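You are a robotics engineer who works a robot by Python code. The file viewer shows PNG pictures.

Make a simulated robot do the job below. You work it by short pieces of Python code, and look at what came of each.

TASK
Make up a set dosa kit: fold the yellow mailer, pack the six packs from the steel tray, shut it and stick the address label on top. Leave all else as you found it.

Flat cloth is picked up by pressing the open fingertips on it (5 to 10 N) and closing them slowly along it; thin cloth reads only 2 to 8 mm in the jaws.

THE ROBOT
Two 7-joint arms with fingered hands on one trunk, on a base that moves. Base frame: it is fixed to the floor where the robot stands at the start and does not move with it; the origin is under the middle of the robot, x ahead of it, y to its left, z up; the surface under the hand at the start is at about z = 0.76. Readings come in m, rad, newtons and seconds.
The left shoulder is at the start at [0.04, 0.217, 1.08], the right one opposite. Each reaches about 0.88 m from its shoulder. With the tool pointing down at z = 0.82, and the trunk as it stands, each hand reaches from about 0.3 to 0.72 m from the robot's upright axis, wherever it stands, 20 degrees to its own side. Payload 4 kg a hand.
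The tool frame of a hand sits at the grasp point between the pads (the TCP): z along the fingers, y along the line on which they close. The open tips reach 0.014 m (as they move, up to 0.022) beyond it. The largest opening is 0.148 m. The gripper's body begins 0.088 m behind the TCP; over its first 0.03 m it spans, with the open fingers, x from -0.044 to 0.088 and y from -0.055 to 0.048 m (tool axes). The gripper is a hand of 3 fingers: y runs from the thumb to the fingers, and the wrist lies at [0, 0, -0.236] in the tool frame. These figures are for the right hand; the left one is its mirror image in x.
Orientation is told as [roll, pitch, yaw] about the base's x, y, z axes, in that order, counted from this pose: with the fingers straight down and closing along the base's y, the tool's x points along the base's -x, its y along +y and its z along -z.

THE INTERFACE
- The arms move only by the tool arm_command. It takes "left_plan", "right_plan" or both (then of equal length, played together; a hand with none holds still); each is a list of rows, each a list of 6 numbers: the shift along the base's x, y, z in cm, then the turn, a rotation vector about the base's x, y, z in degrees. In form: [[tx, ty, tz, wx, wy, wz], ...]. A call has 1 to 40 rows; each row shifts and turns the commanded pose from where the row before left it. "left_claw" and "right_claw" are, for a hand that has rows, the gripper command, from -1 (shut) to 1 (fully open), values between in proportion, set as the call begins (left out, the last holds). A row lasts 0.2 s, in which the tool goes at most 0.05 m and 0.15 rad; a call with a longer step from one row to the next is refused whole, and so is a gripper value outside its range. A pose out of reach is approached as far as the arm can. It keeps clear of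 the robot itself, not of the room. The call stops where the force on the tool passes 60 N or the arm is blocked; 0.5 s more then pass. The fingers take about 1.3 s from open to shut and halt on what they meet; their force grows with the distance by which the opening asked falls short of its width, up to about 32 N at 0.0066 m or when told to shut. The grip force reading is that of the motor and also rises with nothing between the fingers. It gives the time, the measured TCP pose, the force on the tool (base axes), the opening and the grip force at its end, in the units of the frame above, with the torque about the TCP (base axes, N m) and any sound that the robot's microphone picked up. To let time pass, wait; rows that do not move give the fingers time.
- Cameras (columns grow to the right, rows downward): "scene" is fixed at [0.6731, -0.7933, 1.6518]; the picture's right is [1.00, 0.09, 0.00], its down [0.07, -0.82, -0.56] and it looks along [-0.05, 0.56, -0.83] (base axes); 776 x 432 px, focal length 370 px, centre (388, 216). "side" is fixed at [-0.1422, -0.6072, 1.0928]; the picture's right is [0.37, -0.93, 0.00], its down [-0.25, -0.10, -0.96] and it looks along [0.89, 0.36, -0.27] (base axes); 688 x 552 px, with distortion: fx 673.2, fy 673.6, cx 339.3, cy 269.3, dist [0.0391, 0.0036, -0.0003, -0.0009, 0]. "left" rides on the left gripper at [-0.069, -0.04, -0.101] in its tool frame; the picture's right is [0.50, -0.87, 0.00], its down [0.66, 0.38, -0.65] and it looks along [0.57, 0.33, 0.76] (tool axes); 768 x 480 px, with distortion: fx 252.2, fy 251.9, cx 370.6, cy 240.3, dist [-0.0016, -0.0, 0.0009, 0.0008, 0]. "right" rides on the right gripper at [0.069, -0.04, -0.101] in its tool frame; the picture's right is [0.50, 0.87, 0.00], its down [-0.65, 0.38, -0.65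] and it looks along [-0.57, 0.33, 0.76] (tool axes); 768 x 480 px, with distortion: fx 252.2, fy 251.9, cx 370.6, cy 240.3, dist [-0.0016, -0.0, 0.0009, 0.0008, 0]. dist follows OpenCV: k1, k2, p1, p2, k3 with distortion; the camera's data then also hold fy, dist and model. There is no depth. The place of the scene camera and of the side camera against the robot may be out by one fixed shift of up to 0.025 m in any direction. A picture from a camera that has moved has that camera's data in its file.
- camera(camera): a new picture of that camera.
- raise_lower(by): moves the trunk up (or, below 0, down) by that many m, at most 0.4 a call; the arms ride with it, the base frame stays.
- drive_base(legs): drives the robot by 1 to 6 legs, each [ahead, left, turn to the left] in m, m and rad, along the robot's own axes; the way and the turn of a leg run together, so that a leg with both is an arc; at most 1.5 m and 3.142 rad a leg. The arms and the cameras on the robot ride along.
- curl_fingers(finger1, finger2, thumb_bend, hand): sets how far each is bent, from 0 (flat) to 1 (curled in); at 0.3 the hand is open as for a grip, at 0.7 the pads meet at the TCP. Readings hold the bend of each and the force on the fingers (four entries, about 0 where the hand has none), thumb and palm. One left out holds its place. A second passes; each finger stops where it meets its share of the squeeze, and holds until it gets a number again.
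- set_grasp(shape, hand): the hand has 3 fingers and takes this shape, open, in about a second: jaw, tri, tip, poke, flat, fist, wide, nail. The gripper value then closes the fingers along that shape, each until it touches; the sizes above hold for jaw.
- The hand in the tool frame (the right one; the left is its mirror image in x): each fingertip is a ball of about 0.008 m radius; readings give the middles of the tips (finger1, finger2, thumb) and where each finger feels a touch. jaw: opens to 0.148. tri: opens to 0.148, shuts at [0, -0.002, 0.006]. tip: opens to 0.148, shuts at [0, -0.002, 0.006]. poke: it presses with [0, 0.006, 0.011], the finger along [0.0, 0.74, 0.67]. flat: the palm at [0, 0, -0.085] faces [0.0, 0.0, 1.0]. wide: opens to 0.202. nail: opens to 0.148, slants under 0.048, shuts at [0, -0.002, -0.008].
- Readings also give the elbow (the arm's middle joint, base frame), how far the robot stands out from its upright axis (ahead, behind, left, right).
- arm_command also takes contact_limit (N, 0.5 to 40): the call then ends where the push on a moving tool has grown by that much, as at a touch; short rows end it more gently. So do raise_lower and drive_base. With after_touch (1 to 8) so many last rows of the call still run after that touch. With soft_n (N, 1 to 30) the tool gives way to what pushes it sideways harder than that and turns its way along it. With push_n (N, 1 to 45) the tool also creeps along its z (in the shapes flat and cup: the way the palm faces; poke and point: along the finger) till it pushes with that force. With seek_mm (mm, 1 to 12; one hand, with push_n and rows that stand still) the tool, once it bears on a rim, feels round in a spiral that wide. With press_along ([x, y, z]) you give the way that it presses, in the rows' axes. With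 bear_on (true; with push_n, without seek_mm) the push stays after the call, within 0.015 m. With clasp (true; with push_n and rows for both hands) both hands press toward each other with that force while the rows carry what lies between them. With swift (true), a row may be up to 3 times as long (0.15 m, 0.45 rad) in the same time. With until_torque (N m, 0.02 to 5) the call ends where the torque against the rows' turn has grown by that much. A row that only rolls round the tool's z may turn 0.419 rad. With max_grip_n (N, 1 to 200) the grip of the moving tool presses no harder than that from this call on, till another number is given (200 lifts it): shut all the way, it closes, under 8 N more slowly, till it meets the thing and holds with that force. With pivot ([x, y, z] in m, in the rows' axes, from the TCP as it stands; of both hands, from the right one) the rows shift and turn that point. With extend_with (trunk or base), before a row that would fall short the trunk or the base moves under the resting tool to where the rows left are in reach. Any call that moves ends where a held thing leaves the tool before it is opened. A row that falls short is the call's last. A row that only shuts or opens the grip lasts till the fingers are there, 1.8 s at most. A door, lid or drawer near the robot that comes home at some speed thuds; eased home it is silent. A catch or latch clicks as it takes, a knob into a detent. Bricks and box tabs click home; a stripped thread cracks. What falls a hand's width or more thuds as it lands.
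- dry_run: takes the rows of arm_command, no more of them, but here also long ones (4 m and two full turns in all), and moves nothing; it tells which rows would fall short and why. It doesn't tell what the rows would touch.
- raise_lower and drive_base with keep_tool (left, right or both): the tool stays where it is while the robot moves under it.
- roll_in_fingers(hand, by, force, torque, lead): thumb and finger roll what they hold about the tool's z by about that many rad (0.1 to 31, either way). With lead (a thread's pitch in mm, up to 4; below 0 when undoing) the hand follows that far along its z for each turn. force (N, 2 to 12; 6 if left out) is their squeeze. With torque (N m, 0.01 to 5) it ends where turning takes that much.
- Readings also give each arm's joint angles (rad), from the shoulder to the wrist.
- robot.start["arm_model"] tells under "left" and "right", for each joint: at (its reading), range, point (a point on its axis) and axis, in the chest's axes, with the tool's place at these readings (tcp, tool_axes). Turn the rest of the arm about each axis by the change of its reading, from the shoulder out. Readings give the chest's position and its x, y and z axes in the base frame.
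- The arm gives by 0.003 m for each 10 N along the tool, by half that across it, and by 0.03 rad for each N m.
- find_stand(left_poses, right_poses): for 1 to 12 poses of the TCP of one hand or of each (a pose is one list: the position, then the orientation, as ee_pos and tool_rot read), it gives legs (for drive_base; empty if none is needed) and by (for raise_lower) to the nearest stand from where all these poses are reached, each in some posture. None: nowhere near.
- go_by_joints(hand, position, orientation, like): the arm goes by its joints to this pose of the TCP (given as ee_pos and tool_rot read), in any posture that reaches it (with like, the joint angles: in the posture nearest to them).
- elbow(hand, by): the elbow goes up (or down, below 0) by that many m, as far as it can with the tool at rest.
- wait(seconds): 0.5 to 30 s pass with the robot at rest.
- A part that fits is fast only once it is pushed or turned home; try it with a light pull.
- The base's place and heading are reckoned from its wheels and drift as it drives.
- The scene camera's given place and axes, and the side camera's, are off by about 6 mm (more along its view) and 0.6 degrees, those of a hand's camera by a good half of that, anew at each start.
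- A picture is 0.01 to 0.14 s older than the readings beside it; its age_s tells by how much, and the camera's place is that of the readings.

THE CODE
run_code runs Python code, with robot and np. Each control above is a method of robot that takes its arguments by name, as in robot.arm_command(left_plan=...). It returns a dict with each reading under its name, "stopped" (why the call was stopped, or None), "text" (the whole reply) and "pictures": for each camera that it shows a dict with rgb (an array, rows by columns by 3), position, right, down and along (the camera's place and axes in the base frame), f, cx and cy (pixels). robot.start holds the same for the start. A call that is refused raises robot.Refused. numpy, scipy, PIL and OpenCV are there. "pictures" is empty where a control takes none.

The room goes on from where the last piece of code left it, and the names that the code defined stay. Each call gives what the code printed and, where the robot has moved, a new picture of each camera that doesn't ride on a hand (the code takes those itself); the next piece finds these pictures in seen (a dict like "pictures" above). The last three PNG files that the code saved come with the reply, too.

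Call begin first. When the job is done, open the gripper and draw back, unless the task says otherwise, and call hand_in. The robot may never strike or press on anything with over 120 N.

Request:
begin()

```text
The code runs in /workdir/runs/start0.
time_s: 0.0
left_ee_pos: [0.4533, -0.0206, 0.9628]
left_tool_rot: [0.001, 0.0, -0.001]
left_contact_force: [0.3, -0.6, -0.8]
left_torque: [0.01, 0.01, -0.01]
left_grip_width: 0.148
left_gripper_force: 0.1
left_shape: jaw
left_bend: [0.3, 0.3, 0.3]
left_finger forces: [0.0, 0.1, 0.1, 0.1, 0.0, 0.0]
left_fingertips: [[-0.0707, 0.0408, 0.0061], [0.0715, 0.0414, 0.0061], [-0.0003, -0.082, 0.0064]]
left_joint angles: [1.855, 0.183, -1.566, 1.648, -1.934, 1.96, -0.742]
left_elbow: [0.3923, 0.2513, 1.1813]
right_ee_pos: [0.4304, -0.4895, 1.0507]
right_tool_rot: [0.0, 0.001, 0.0]
right_contact_force: [0.0, 0.1, 0.1]
right_torque: [0.02, -0.03, -0.01]
right_grip_width: 0.148
right_gripper_force: 0.0
right_shape: jaw
right_bend: [0.3, 0.3, 0.3]
right_finger forces: [0.0, 0.1, 0.1, 0.1, 0.0, 0.1]
right_fingertips: [[0.0709, 0.0412, 0.0056], [-0.0704, 0.0408, 0.0056], [-0.0004, -0.0818, 0.0052]]
right_joint angles: [1.892, -0.056, 1.316, 1.503, 0.384, 2.351, -0.836]
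right_elbow: [0.3845, -0.2239, 1.2053]
trunk travel left (down, up): [-0.25, 0.256]
robot x, y, heading: [0.0011, 0.0023, 0.0]
stands out: [0.547, 0.276, 0.306, 0.58]
chest position: [0.0059, -0.0011, 1.08]
chest axes: [[1.0, 0.0, -0.0049], [0.0, 1.0, 0.0011], [0.0049, -0.0011, 1.0]]
at 0 s; pictures: scene, side
```

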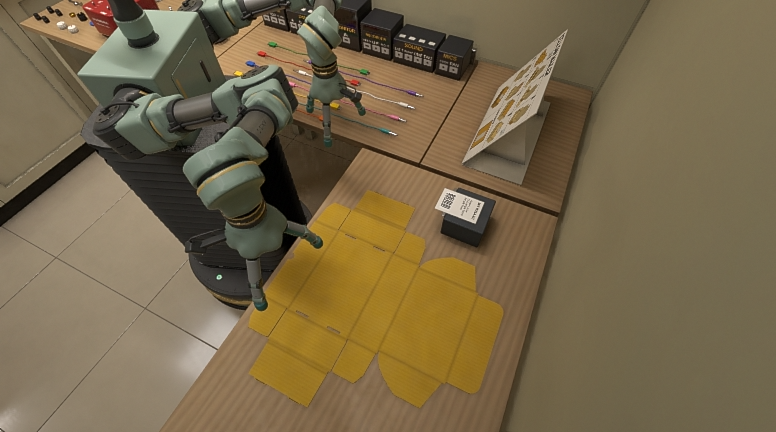

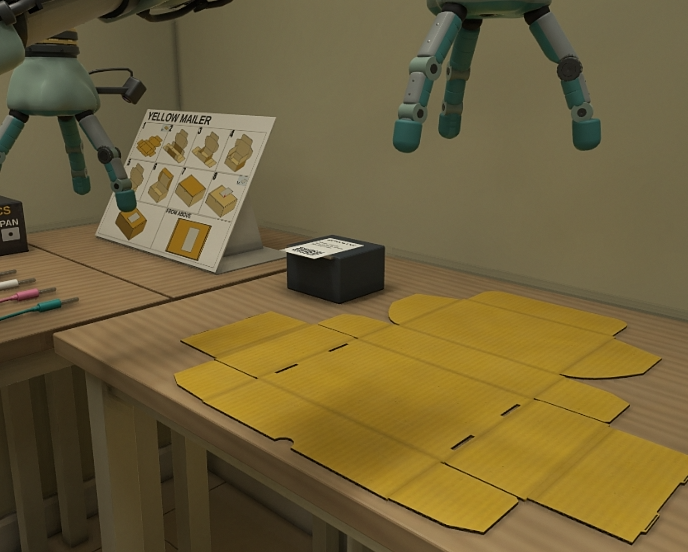

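```python
from PIL import Image
import cv2, json
print(robot.start.keys())
print(robot.start['arm_model'])
def save(p, name, scale=1):
    im = Image.fromarray(p['rgb'])
    if scale!=1: im = im.resize((int(im.width*scale), int(im.height*scale)), Image.LANCZOS)
    im.save(name)
pl = robot.camera(camera='left'); pr = robot.camera(camera='right')
print(pl.keys())
pl=pl['pictures']['left']; pr=pr['pictures']['right']
print({k:v for k,v in pl.items() if k!='rgb'})
save(pl,'l.png',1.5); save(pr,'r.png',1.5)
save(robot.start['pictures']['scene'],'s.png',2)
```

```text
dict_keys(['stopped', 'text', 'time_s', 'left_ee_pos', 'left_tool_rot', 'left_contact_force', 'left_torque', 'left_grip_width', 'left_gripper_force', 'left_shape', 'left_bend', 'left_finger forces', 'left_fingertips', 'left_joint angles', 'left_elbow', 'right_ee_pos', 'right_tool_rot', 'right_contact_force', 'right_torque', 'right_grip_width', 'right_gripper_force', 'right_shape', 'right_bend', 'right_finger forces', 'right_fingertips', 'right_joint angles', 'right_elbow', 'trunk travel left (down, up)', 'robot x, y, heading', 'stands out', 'chest position', 'chest axes', 'pictures', 'arm_model'])
{'left': {'at': [1.85476, 0.18378, -1.56539, 1.64846, -1.93313, 1.96053, -0.74107], 'range': [[-1.15192, 2.96706], [-0.40143, 2.56563], [-2.56563, 2.56563], [0.03491, 2.51327], [-2.86234, 2.86234], [-2.86234, 2.86234], [-3.00197, 3.00197]], 'point': [[0.0347, 0.1475, 0.0008], [0.0347, 0.2177, 0.0008], [0.138, 0.2378, 0.0314], [0.3842, 0.255, 0.1047], [0.4217, 0.1698, 0.1165], [0.4406, -0.018, 0.1234], [0.4411, -0.018, 0.0684]], 'axis': [[0.0, -1.0, 0.0011], [-0.2849, 0.001, 0.9586], [-0.9424, -0.1831, -0.2799], [0.2858, -0.0063, -0.9583], [-0.1001, 0.9943, -0.0364], [0.6339, 0.5854, 0.5055], [-0.0091, 0.0008, 1.0]], 'slides':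 [False, False, False, False, False, False, False], 'tcp': [0.4428, -0.0182, -0.1123], 'tool_axes': [[-1.0, -0.0006, -0.0091], [-0.0006, 1.0, -0.0008], [0.0091, -0.0008, -1.0]]}, 'right': {'at': [1.89246, -0.05637, 1.31528, 1.50238, 0.38432, 2.35148, -0.83619], 'range': [[-1.15192, 2.96706], [-0.40143, 2.56563], [-2.56563, 2.56563], [0.03491, 2.51327], [-2.86234, 2.86234], [-2.86234, 2.86234], [-3.00197, 3.00197]], 'point': [[0.0347, -0.1453, 0.0012], [0.0347, -0.2154, 0.0012], [0.1384, -0.2092, 0.0363], [0.3792, -0.2238, 0.1259], [0.4108, -0.3054, 0.1598], [0.4175, -0.4866, 0.2125], [0.418, -0.4867, 0.1575]], 'axis': [[0.0, -1.0, 0.0011], [0.3207, -0.001, -0.9472], [0.9457, 0.0567, 0.3202], [0.3238, -0.2532, -0.9116], [0.0353, -0.9596, 0.2791], [0.5846, -0.6434, -0.4942], [0.0088, -0.0013, -1.0]], 'slides': [False, False, False, False, False, False, False], 'tcp': [0.4196, -0.4869, -0.0232], 'tool_axes': [[-1.0, 0.0004, -0.0088], [0.0004, 1.0, -0.0013], [0.0088, -0.0013, -1.0]]}}
dict_keys(['stopped', 'text', 'taken', 'pictures'])
{'position': array([ 0.5206, -0.061 ,  1.0616]), 'right': array([-0.501 , -0.8654, -0.0019]), 'down': array([-0.655 ,  0.3777,  0.6544]), 'along': array([-0.5657,  0.3291, -0.7561]), 'f': 252.2, 'cx': 370.6, 'cy': 240.3, 'fy': 251.9, 'dist': array([-0.0016, -0.    ,  0.0009,  0.0008,  0.    ]), 'model': 'radial', 'age_s': 0.041}
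at 0 s; pictures: l.png, r.png, s.png
```

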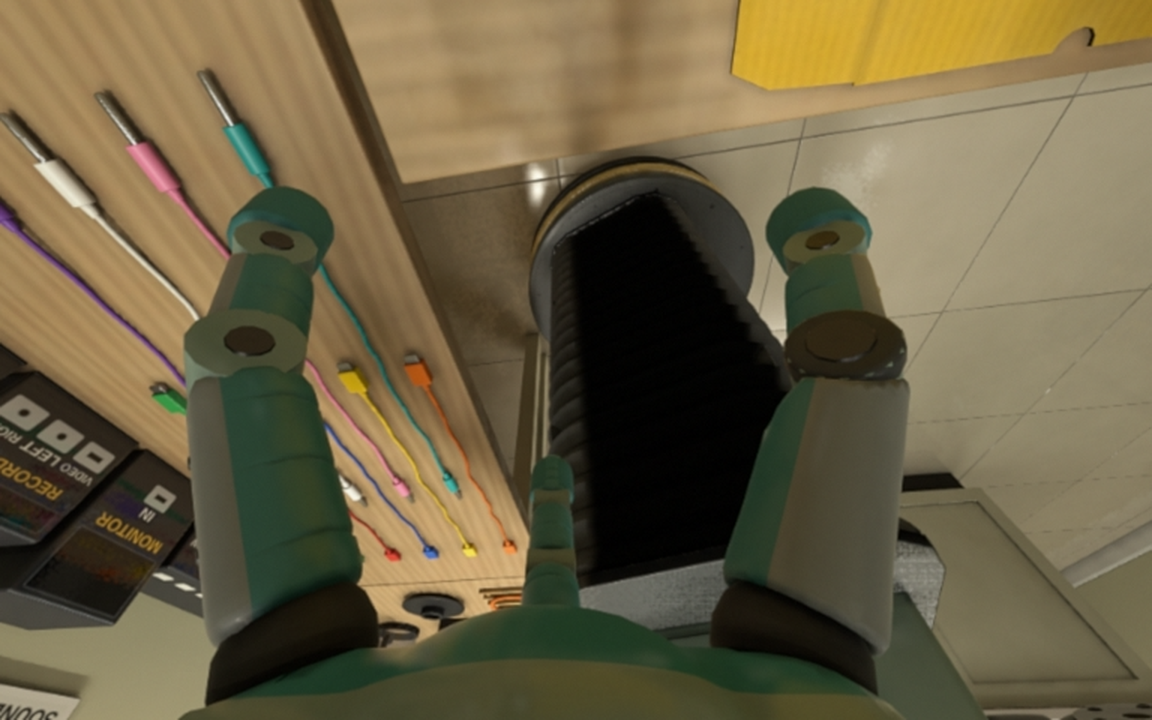

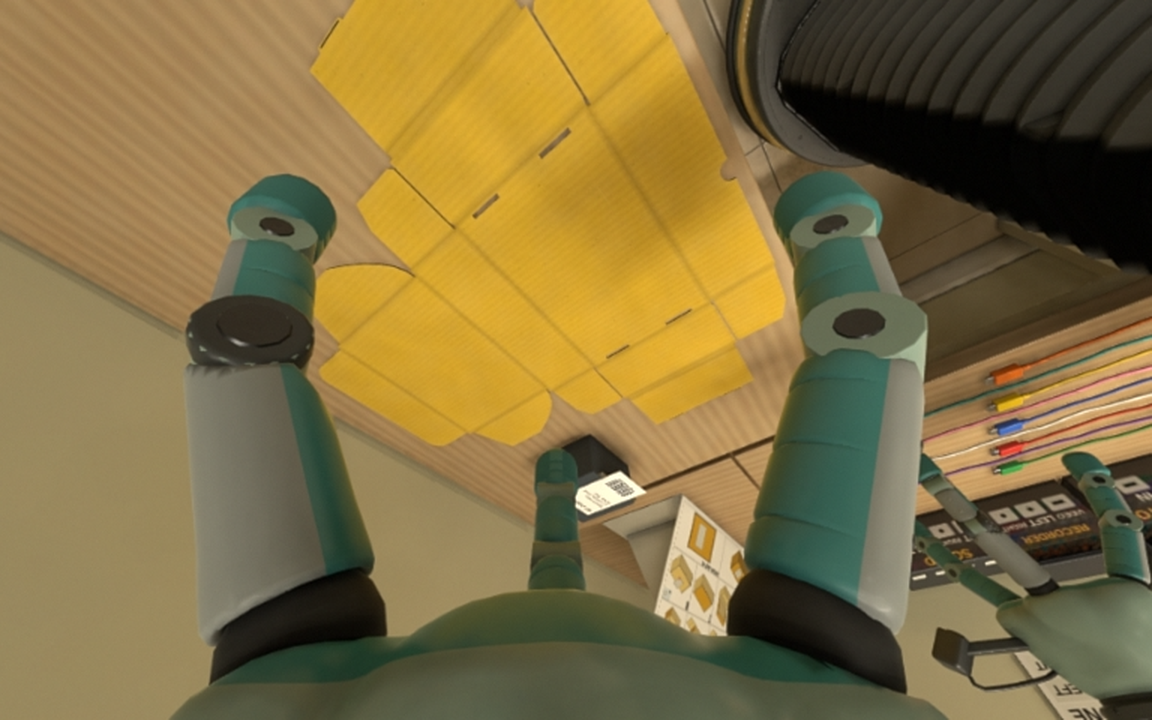

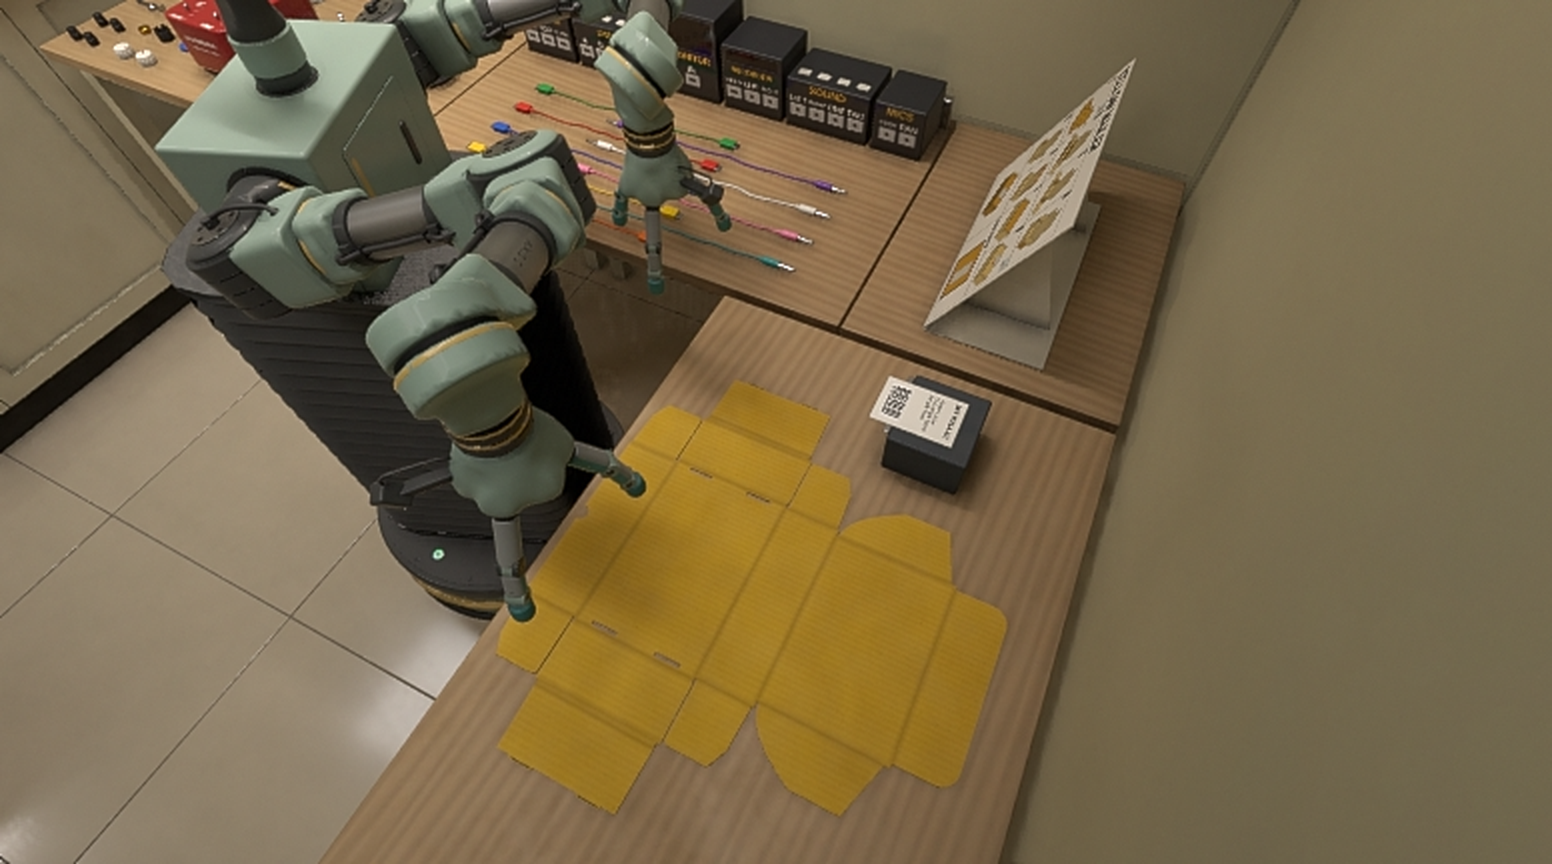

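```python
import time
from scipy.spatial.transform import Rotation as Rot
np.set_printoptions(precision=4, suppress=True, linewidth=160)
def ray(p,u,v):
    K=np.array([[p['f'],0,p['cx']],[0,p.get('fy',p['f']),p['cy']],[0,0,1.]])
    d=np.array(p.get('dist',np.zeros(5)),float)
    x,y=cv2.undistortPoints(np.array([[[u,v]]],float),K,d)[0,0]
    r=np.array(p['along'])+x*np.array(p['right'])+y*np.array(p['down'])
    return np.array(p['position']), r/np.linalg.norm(r)
def bp(p,u,v,z=0.76):
    o,r=ray(p,u,v); return o+r*(z-o[2])/r[2]
def proj(p,X):
    X=np.atleast_2d(np.array(X,float))-np.array(p['position'])
    c=np.stack([X@np.array(p['right']),X@np.array(p['down']),X@np.array(p['along'])],1)
    K=np.array([[p['f'],0,p['cx']],[0,p.get('fy',p['f']),p['cy']],[0,0,1.]])
    d=np.array(p.get('dist',np.zeros(5)),float)
    uv,_=cv2.projectPoints(c,np.zeros(3),np.zeros(3),K,d)
    uv=uv[:,0]; uv[c[:,2]<=0.005]=-1e4
    return uv
def tri(obs):
    A=np.zeros((3,3));b=np.zeros(3)
    for p,u,v in obs:
        o,r=ray(p,u,v); M=np.eye(3)-np.outer(r,r);A+=M;b+=M@o
    X=np.linalg.solve(A,b)
    return X,[float(np.linalg.norm(np.cross(X-ray(p,u,v)[0],ray(p,u,v)[1]))) for p,u,v in obs]
S0=robot.start['pictures']['scene']; D0=robot.start['pictures']['side']
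for n,uv in dict(tc=(362,149),te=(160,432),tc2=(558,217),te2=(500,432),b1=(339.5,230),b2=(393,253),b3=(347,340),b4=(287,308),lid1=(476,293),lid2=(446,383),lid3=(419,268),lid4=(377,353)).items():
    print(n,bp(S0,*uv))
def crop(p,box,name,scale=4):
    im=Image.fromarray(p['rgb']).crop(box); im=im.resize((int(im.width*scale),int(im.height*scale)),Image.LANCZOS); im.save(name)
crop(D0,(80,90,300,290),'c.png',5)
```

```text
tc [0.5096 0.0763 0.76  ]
te [ 0.1939 -0.7706  0.76  ]
tc2 [ 1.1128 -0.1454  0.76  ]
te2 [ 0.9    -0.7084  0.76  ]
b1 [ 0.4864 -0.2455  0.76  ]
b2 [ 0.6438 -0.306   0.76  ]
b3 [ 0.5539 -0.5491  0.76  ]
b4 [ 0.3931 -0.4843  0.76  ]
lid1 [ 0.8643 -0.4029  0.76  ]
lid2 [ 0.7879 -0.6233  0.76  ]
lid3 [ 0.7164 -0.3451  0.76  ]
lid4 [ 0.6279 -0.5725  0.76  ]
at 0 s; pictures: c.png
```

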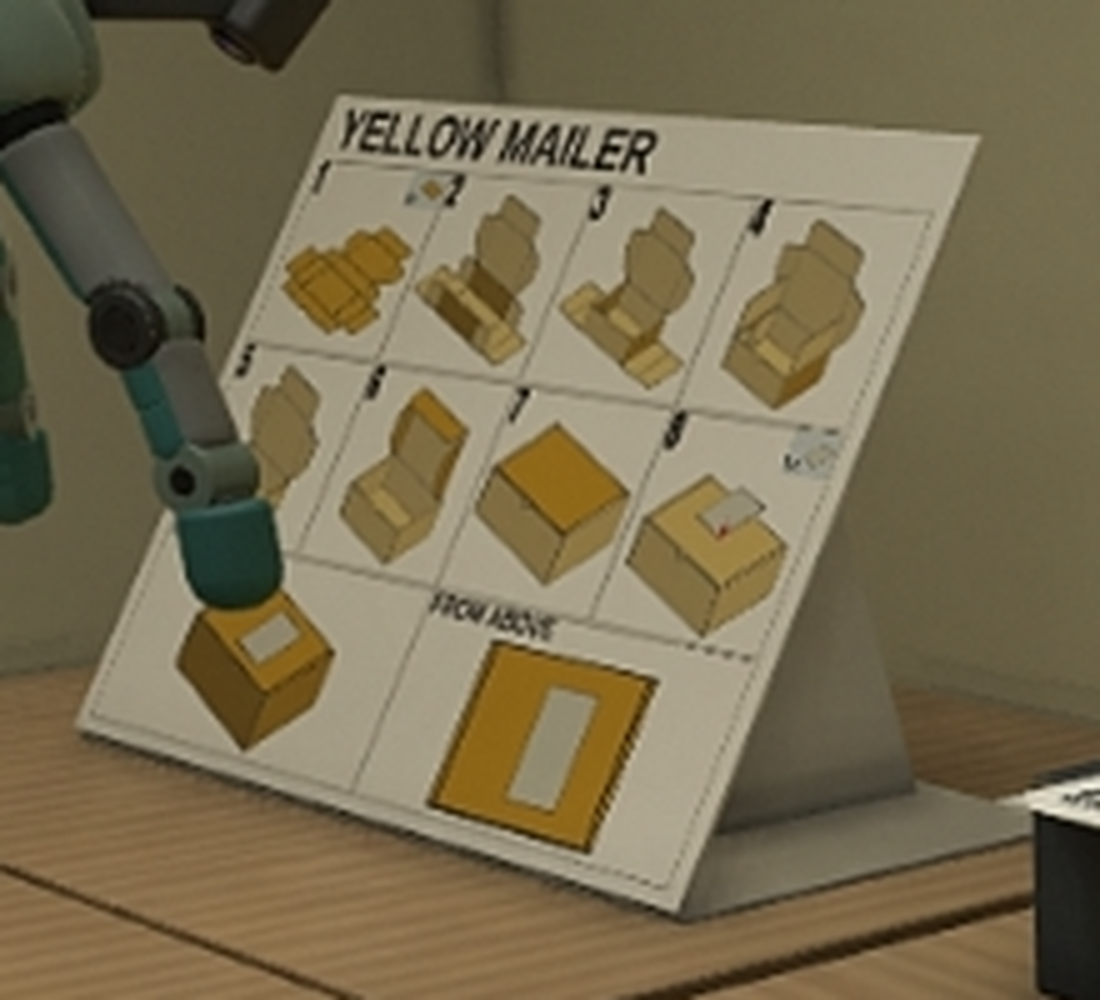

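```python
R0=np.diag([-1.,1,-1])
ST=dict(robot.start)
def upd(r):
    for k,v in r.items():
        if k not in('pictures','text'): ST[k]=v
    return r
def rpy2R(rpy): return Rot.from_euler('xyz',rpy).as_matrix()@R0
def R2rpy(R): return Rot.from_matrix(R@R0).as_euler('xyz')
def pose(h): return np.array(ST[h+'_ee_pos'],float), rpy2R(ST[h+'_tool_rot'])
def rows_to(p0,Ra,p1,Rb,step=0.04,astep=0.12,n=None):
    d=np.array(p1)-p0; w=Rot.from_matrix(Rb@Ra.T).as_rotvec()
    if n is None: n=max(1,int(np.ceil(max(np.linalg.norm(d)/step,np.linalg.norm(w)/astep))))
    return [list(d/n*100)+list(np.degrees(w/n))]*n
def brief(r,hs=('left','right')):
    s='t=%.1f stopped=%s'%(r['time_s'],r['stopped'])
    for h in hs:
        s+='\n  %s pos %s rot %s F %s w %.4f g %.1f'%(h,np.array(r[h+'_ee_pos']),np.array(r[h+'_tool_rot']),np.array(r[h+'_contact_force']),r[h+'_grip_width'],r[h+'_gripper_force'])
    for k in r:
        if 'sound' in k or 'heard' in k: s+='\n  %s: %s'%(k,r[k])
    print(s)
def move(h,p=None,R=None,step=0.04,astep=0.12,claw=None,quiet=False,**kw):
    p0,Ra=pose(h)
    if p is None:p=p0
    if R is None:R=Ra
    rows=rows_to(p0,Ra,p,R,step,astep)
    for i in range(0,len(rows),40):
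        a={h+'_plan':rows[i:i+40]}
        if claw is not None:a[h+'_claw']=claw
        r=upd(robot.arm_command(**a,**kw))
        if r['stopped']:break
    if not quiet: brief(r,(h,))
    return r
def dry(h,p,R):
    p0,Ra=pose(h)
    rows=rows_to(p0,Ra,p,R,n=10)
    return robot.dry_run(**{h+'_plan':rows})['text']
def cam(c):
    return robot.camera(camera=c)['pictures'][c]
CAMT={'left':dict(p=np.array([-0.069,-0.04,-0.101]),right=np.array([0.5,-0.87,0]),down=np.array([0.66,0.38,-0.65]),along=np.array([0.57,0.33,0.76])),
'right':dict(p=np.array([0.069,-0.04,-0.101]),right=np.array([0.5,0.87,0]),down=np.array([-0.65,0.38,-0.65]),along=np.array([-0.57,0.33,0.76]))}
def Rz(d): return Rot.from_euler('z',d,degrees=True).as_matrix()
def Rx(d): return Rot.from_euler('x',d,degrees=True).as_matrix()
def Ry(d): return Rot.from_euler('y',d,degrees=True).as_matrix()
for uv in [(463,163),(567,30),(523,182)]: print(bp(S0,*uv))
print(tri([(S0,463,163),(D0,216,273)]), tri([(S0,567,30),(D0,276,117)]))
p,R=pose('right')
for a in [-60,60,120,-120]:
    print(a,dry('right',p,Rz(a)@R))
p,R=pose('left')
for a in [-60,60,120,-120]:
    print(a,dry('left',p,Rz(a)@R))
```

```text
[0.8428 0.0429 0.76  ]
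[1.3239 0.8822 0.76  ]
[ 1.0268 -0.0207  0.76  ]
(array([0.8427, 0.0263, 0.7661]), [0.00814816095649593, 0.008148160956496025]) (array([1.0411, 0.0527, 1.0978]), [0.09400931967585473, 0.09400931967585509])
-60 every row is in reach
right fingertips at the last pose, as now bent (base frame): [[0.429, -0.406, 1.046], [0.5, -0.529, 1.046], [0.358, -0.529, 1.046]]
60 every row is in reach
right fingertips at the last pose, as now bent (base frame): [[0.358, -0.529, 1.046], [0.429, -0.406, 1.046], [0.5, -0.529, 1.046]]
120 every row is in reach
right fingertips at the last pose, as now bent (base frame): [[0.429, -0.57, 1.046], [0.358, -0.447, 1.046], [0.5, -0.447, 1.046]]
-120 every row is in reach
right fingertips at the last pose, as now bent (base frame): [[0.5, -0.447, 1.046], [0.429, -0.57, 1.046], [0.358, -0.447, 1.046]]
-60 every row is in reach
left fingertips at the last pose, as now bent (base frame): [[0.522, -0.06, 0.957], [0.451, 0.063, 0.957], [0.38, -0.06, 0.957]]
60 every row is in reach
left fingertips at the last pose, as now bent (base frame): [[0.451, 0.063, 0.957], [0.38, -0.06, 0.957], [0.522, -0.06, 0.957]]
120 every row is in reach
left fingertips at the last pose, as now bent (base frame): [[0.38, 0.022, 0.957], [0.451, -0.101, 0.957], [0.522, 0.022, 0.957]]
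-120 every row is in reach
left fingertips at the last pose, as now bent (base frame): [[0.451, -0.101, 0.957], [0.522, 0.022, 0.957], [0.38, 0.022, 0.957]]
at 0 s; pictures: scene, side
```

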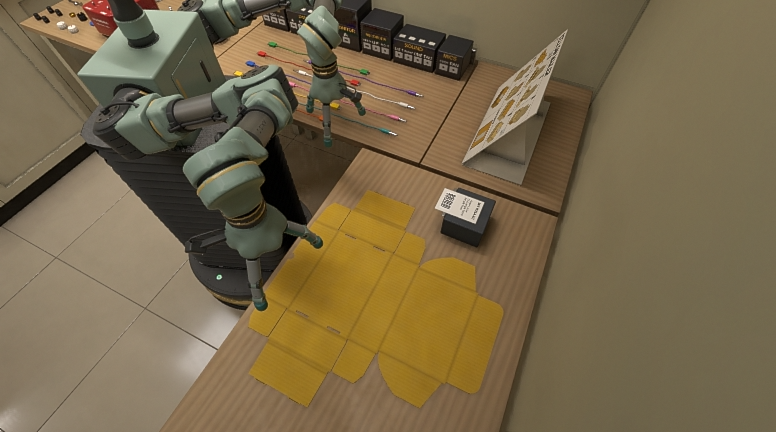

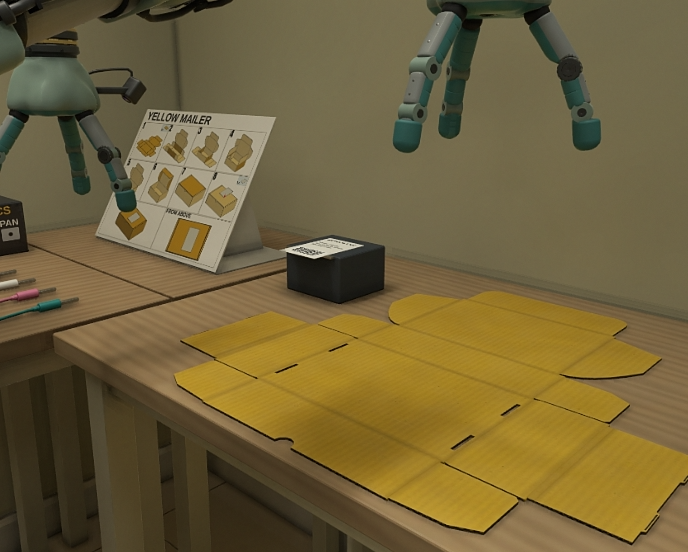

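```python
p,R=pose('right')
move('right',p+[0,0,0.05],Rz(-120)@R)
pr=cam('right'); Image.fromarray(pr['rgb'][::-1,::-1]).resize((1536,960),Image.LANCZOS).save('r.png')
p,R=pose('left')
Rl=Ry(-25)@Rz(-140)@R
print(dry('left',[0.62,0.18,1.0],Rl))
```

```text
t=5.2 stopped=None
  right pos [ 0.4285 -0.4892  1.1029] rot [ 0.002  0.004 -2.098] F [-0.5 -0.5  0.4] w 0.1480 g 0.0
left hand would fall short: row 9, 10 (row 9: joint 7 at its end (1 is at the shoulder); short by 0.003 m and 0.035 rad; another posture of the arm reaches the last pose; with extend_with the robot looks for a place from which the rows are in reach)
left fingertips at the last pose, as now bent (base frame): [[0.595, 0.105, 0.983], [0.694, 0.196, 1.029], [0.573, 0.245, 0.972]]
at 5 s; pictures: scene, side, r.png
```

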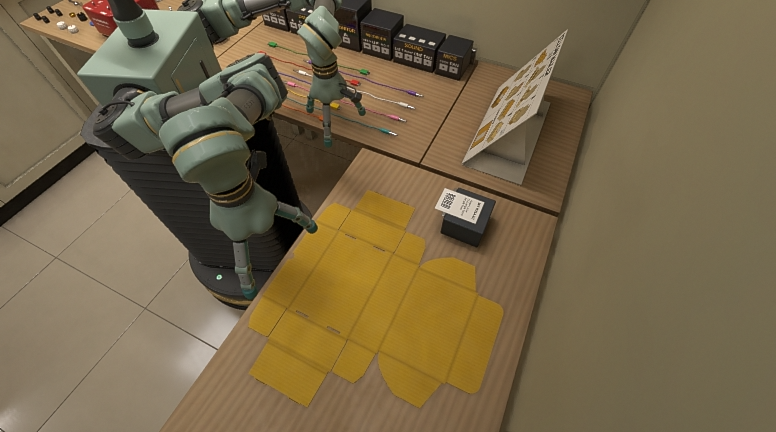

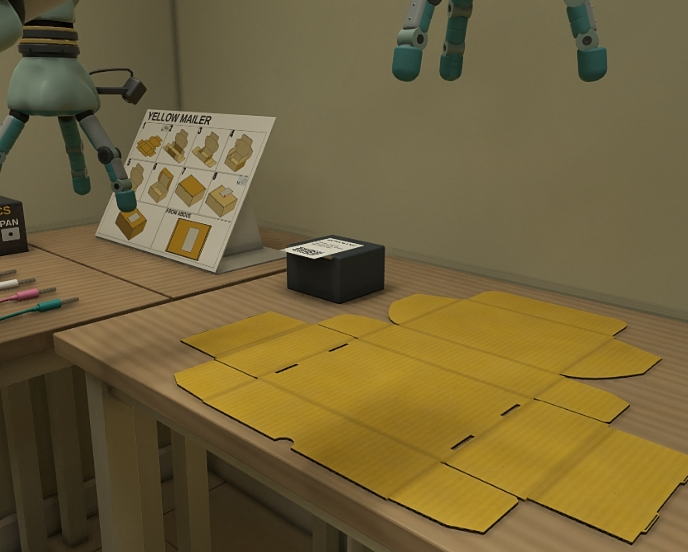

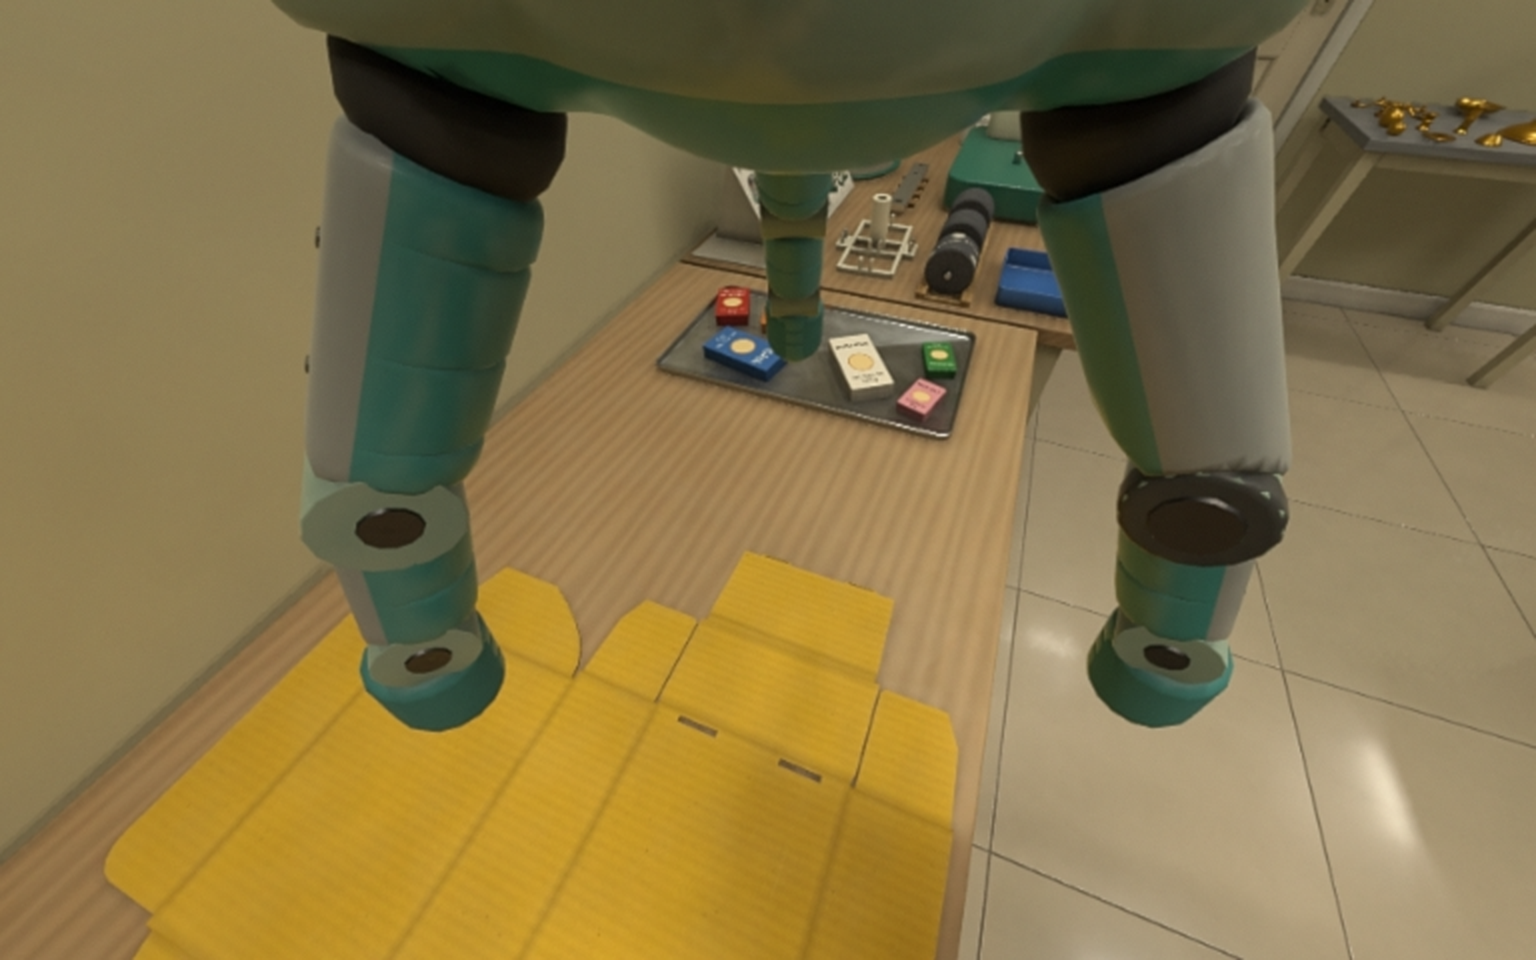

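```python
PR0=pr
for uv in [(216,273),(95,236)]: print(bp(D0,*uv))
p,R=pose('left')
for a,t in [(-130,-10),(-140,-10),(-120,-15)]:
    Rl=Ry(t)@Rz(a)@R
    print(dry('left',[0.68,0.2,0.97],Rl))
```

```text
[0.8476 0.0221 0.76  ]
[1.002  0.4217 0.76  ]
left hand would fall short: row 8, 9, 10 (row 8: joint 7 at its end (1 is at the shoulder); short by 0.014 m and 0.105 rad; another posture of the arm reaches the last pose; with extend_with the robot looks for a place from which the rows are in reach)
left fingertips at the last pose, as now bent (base frame): [[0.665, 0.121, 0.962], [0.755, 0.23, 0.978], [0.617, 0.255, 0.953]]
left hand would fall short: row 8, 9, 10 (row 8: joint 7 at its end (1 is at the shoulder); short by 0.027 m and 0.209 rad; another posture of the arm reaches the last pose; with extend_with the robot looks for a place from which the rows are in reach)
left fingertips at the last pose, as now bent (base frame): [[0.651, 0.125, 0.959], [0.759, 0.216, 0.978], [0.627, 0.265, 0.955]]
left hand would fall short: row 9, 10 (row 9: joint 7 at its end (1 is at the shoulder); short by 0.02 m and 0.14 rad; another posture of the arm reaches the last pose; with extend_with the robot looks for a place from which the rows are in reach)
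left fingertips at the last pose, as now bent (base frame): [[0.68, 0.12, 0.965], [0.748, 0.243, 0.983], [0.611, 0.243, 0.946]]
at 5 s; pictures: scene, side
```

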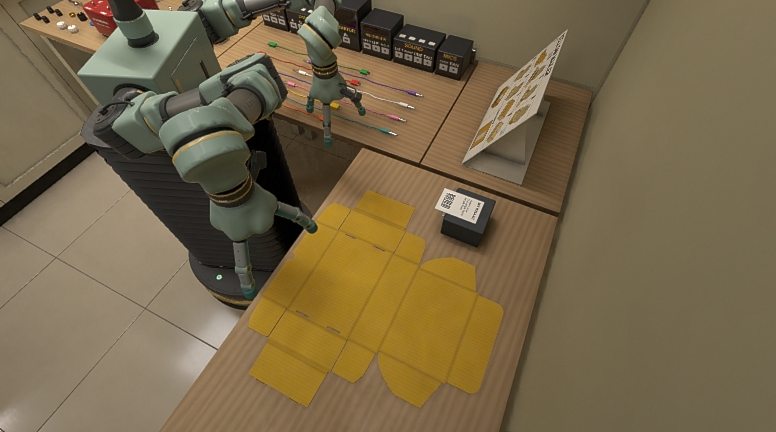

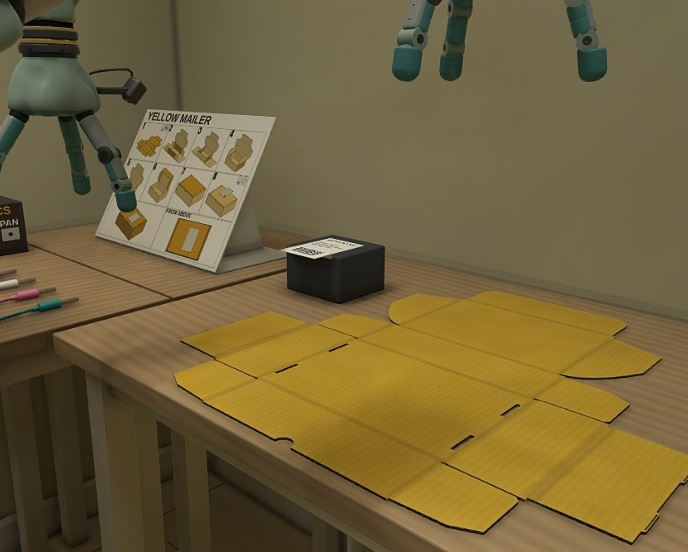

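```python
AM=robot.start['arm_model']
def fk(h,q,full=False):
    m=AM[h]; Rr=np.eye(3); t=np.zeros(3); pts=[];axs=[]
    for i in range(7):
        a=np.array(m['axis'][i]);a=a/np.linalg.norm(a); c=np.array(m['point'][i])
        pts.append(Rr@c+t); axs.append(Rr@a)
        Ri=Rot.from_rotvec(a*(q[i]-m['at'][i])).as_matrix()
        t=Rr@(c-Ri@c)+t; Rr=Rr@Ri
    p=Rr@np.array(m['tcp'])+t; R=Rr@np.array(m['tool_axes']).T
    return (p,R,np.array(pts),np.array(axs)) if full else (p,R)
def chest(): return np.array(ST['chest position']), np.array(ST['chest axes']).T
for h in('left','right'):
    p,R=fk(h,ST[h+'_joint angles']);c,C=chest()
    print(C@p+c, R2rpy(C@R), ST[h+'_ee_pos'],ST[h+'_tool_rot'],ST[h+'_joint angles'])
p,R=pose('left')
for a,t,P in [(-100,-15,[0.70,0.1,0.97]),(-100,-25,[0.72,0.12,0.97]),(-90,-25,[0.72,0.12,0.97])]:
    Rl=Ry(t)@Rz(a)@R
    print(dry('left',P,Rl))
```

```text
[ 0.4486 -0.0182  0.9638] [ 0.0017 -0.0044 -0.0004] [0.4534, -0.0207, 0.9626] [0.001, 0.002, -0.001] [1.854, 0.183, -1.567, 1.648, -1.934, 1.96, -0.742]
[ 0.4236 -0.486   1.1044] [ 0.0049  0.0057 -2.0974] [0.4285, -0.4892, 1.1029] [0.002, 0.004, -2.098] [1.97, -0.028, 1.258, 1.391, 0.216, 2.522, 1.175]
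left hand would fall short: row 10 (row 10: joint 7 at its end (1 is at the shoulder); short by 0.015 m and 0.105 rad; another posture of the arm reaches the last pose; with extend_with the robot looks for a place from which the rows are in reach)
left fingertips at the last pose, as now bent (base frame): [[0.727, 0.025, 0.972], [0.75, 0.165, 0.978], [0.622, 0.116, 0.943]]
every row is in reach
left fingertips at the last pose, as now bent (base frame): [[0.746, 0.045, 0.977], [0.768, 0.185, 0.987], [0.647, 0.136, 0.931]]
every row is in reach
left fingertips at the last pose, as now bent (base frame): [[0.758, 0.051, 0.982], [0.758, 0.193, 0.982], [0.646, 0.122, 0.93]]
at 5 s; pictures: scene, side
```

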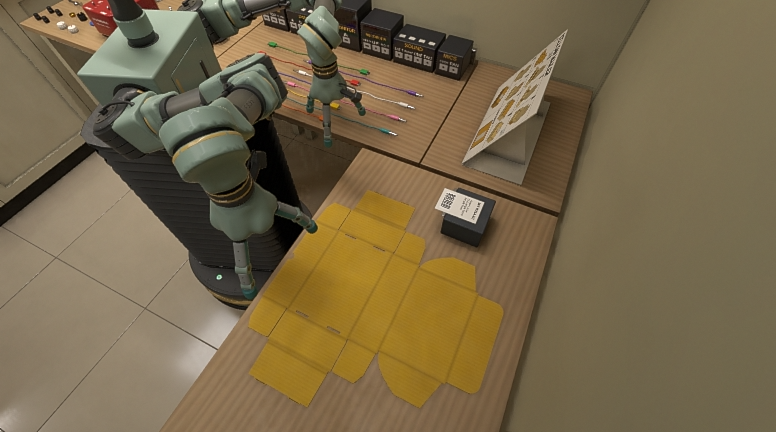

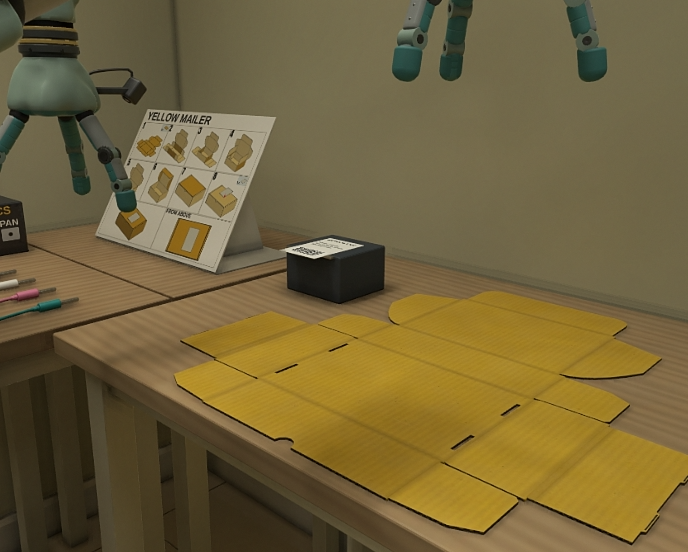

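```python
p,R=pose('left')
Rl=Ry(-35)@Rz(-105)@R
print(dry('left',[0.78,0.2,0.96],Rl))
move('left',[0.76,0.17,0.96],Ry(-32)@Rz(-100)@R)
pl=cam('left'); Image.fromarray(pl['rgb'][::-1,::-1]).resize((1536,960),Image.LANCZOS).save('l.png')
```

```text
left hand would fall short: row 10 (row 10: joint 7 at its end (1 is at the shoulder); short by 0.008 m and 0.035 rad; another posture of the arm reaches the last pose; with extend_with the robot looks for a place from which the rows are in reach)
left fingertips at the last pose, as now bent (base frame): [[0.799, 0.123, 0.968], [0.829, 0.26, 0.988], [0.717, 0.223, 0.91]]
t=9.0 stopped=None
  left pos [0.7605 0.1704 0.9588] rot [ 0.55   0.095 -1.719] F [ 0.1 -0.2  1.2] w 0.1480 g 0.1
at 9 s; pictures: scene, side, l.png
```

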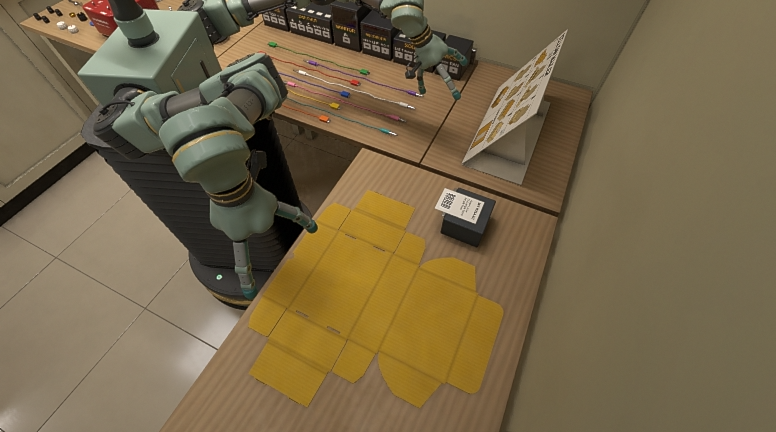

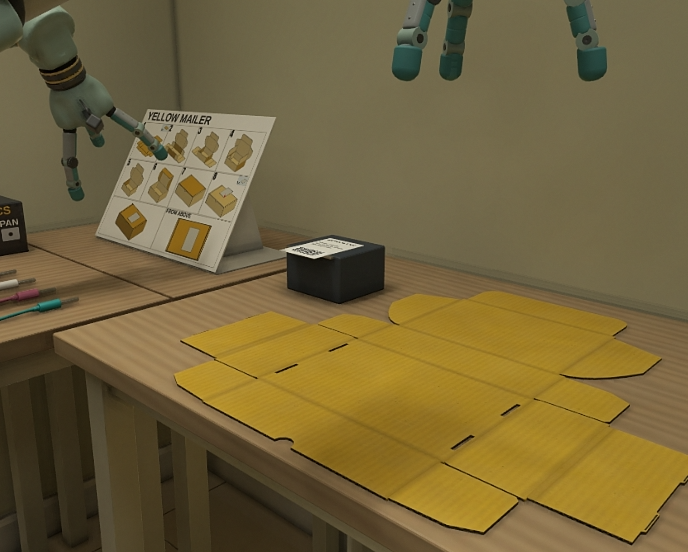

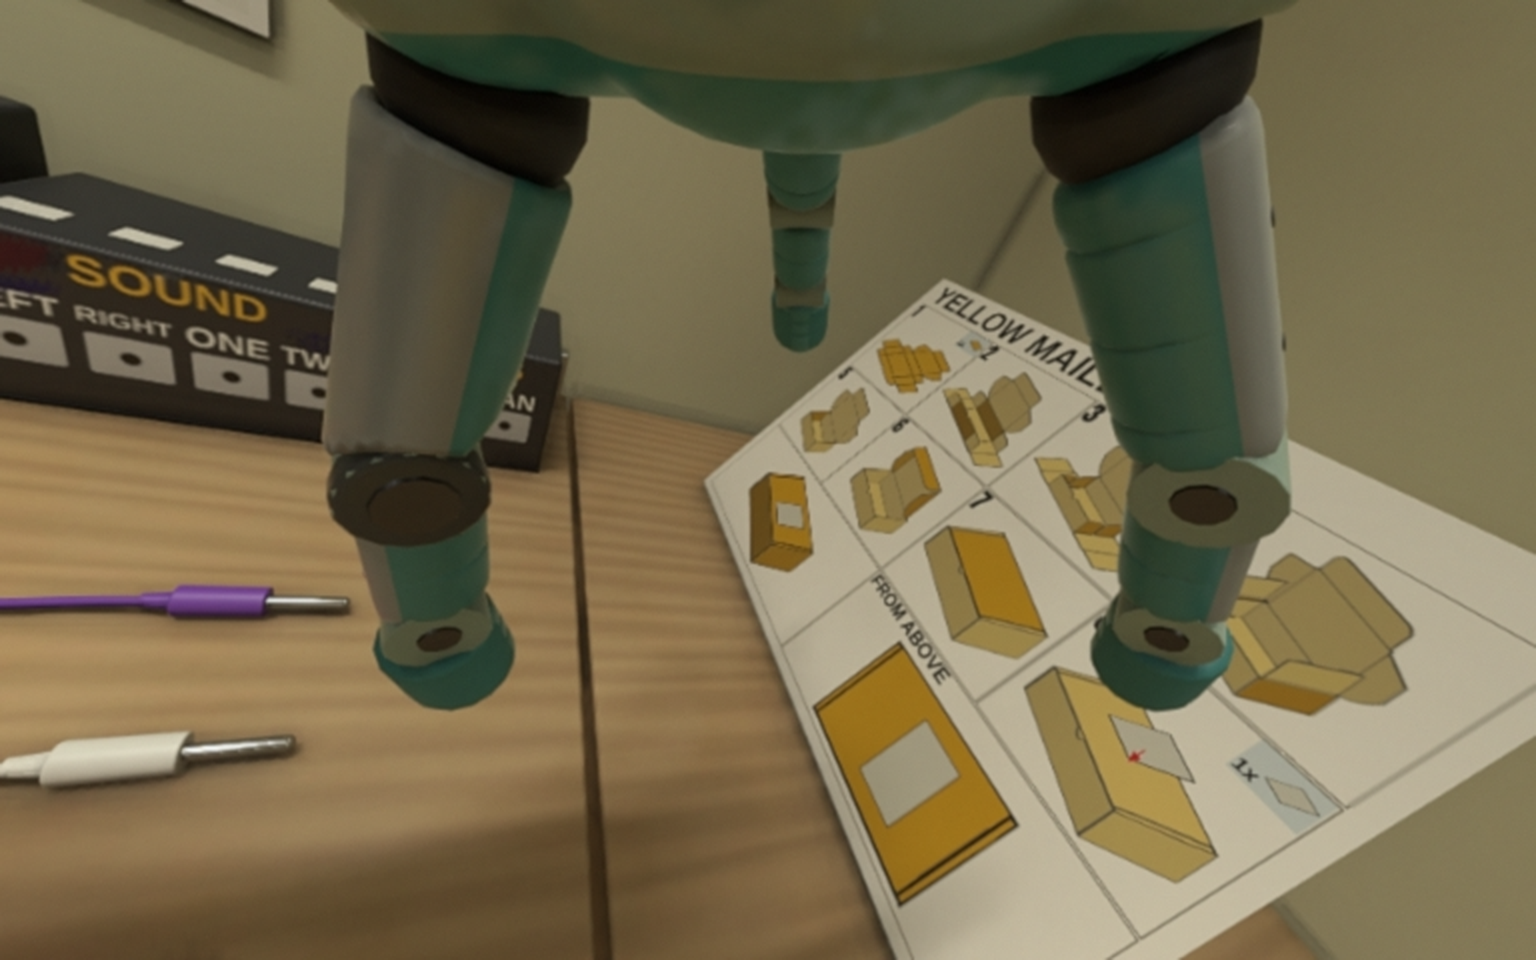

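```python
PL1=pl
move('left',[0.77,0.28,0.96],Ry(-35)@Rz(-100)@R0)
r=upd(robot.set_grasp(shape='wide',hand='left')); print(r['left_fingertips'],r['left_bend'])
pl=cam('left'); PL2=pl
A=np.array([1.002,0.4217,0.765]);B=np.array([0.8476,0.0221,0.765])
T,e=tri([(PL1,767-944/2,479-279/2),(D0,147,109)]);print(T,e)
A,e=tri([(PL1,767-705/2,479-484/2),(D0,95,236)]);print(A,e)
def rect(p,O,U,V,W,H):
    g=np.mgrid[0:H,0:W].reshape(2,-1).T.astype(float)
    X=O+np.outer(g[:,1]/W,U)+np.outer(g[:,0]/H,V)
    uv=proj(p,X).reshape(H,W,2).astype(np.float32)
    return cv2.remap(p['rgb'],uv[...,0],uv[...,1],cv2.INTER_CUBIC)
U=(B-A)*1.06;V=(A-T)*1.06
Image.fromarray(rect(PL2,T-0.03*U-0.03*V,U,V,1400,1050)).save('c2.png')
Image.fromarray(rect(PL1,T-0.03*U-0.03*V,U,V,1400,1050)).save('c1.png')
```

```text
t=11.0 stopped=None
  left pos [0.7637 0.2289 0.9598] rot [ 0.582  0.099 -1.716] F [-0.6  0.8  0.8] w 0.1480 g 0.1
[[-0.0953, 0.0557, -0.0108], [0.0945, 0.0552, -0.0115], [-0.0004, -0.1089, -0.0147]] [0.05, 0.05, 0.0]
[1.1638 0.3833 1.0273] [0.003440532779705239, 0.0034405327797048216]
[0.9954 0.4193 0.7616] [0.002634707375620634, 0.002634707375620844]
at 12 s; pictures: scene, side, c2.png, c1.png
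```

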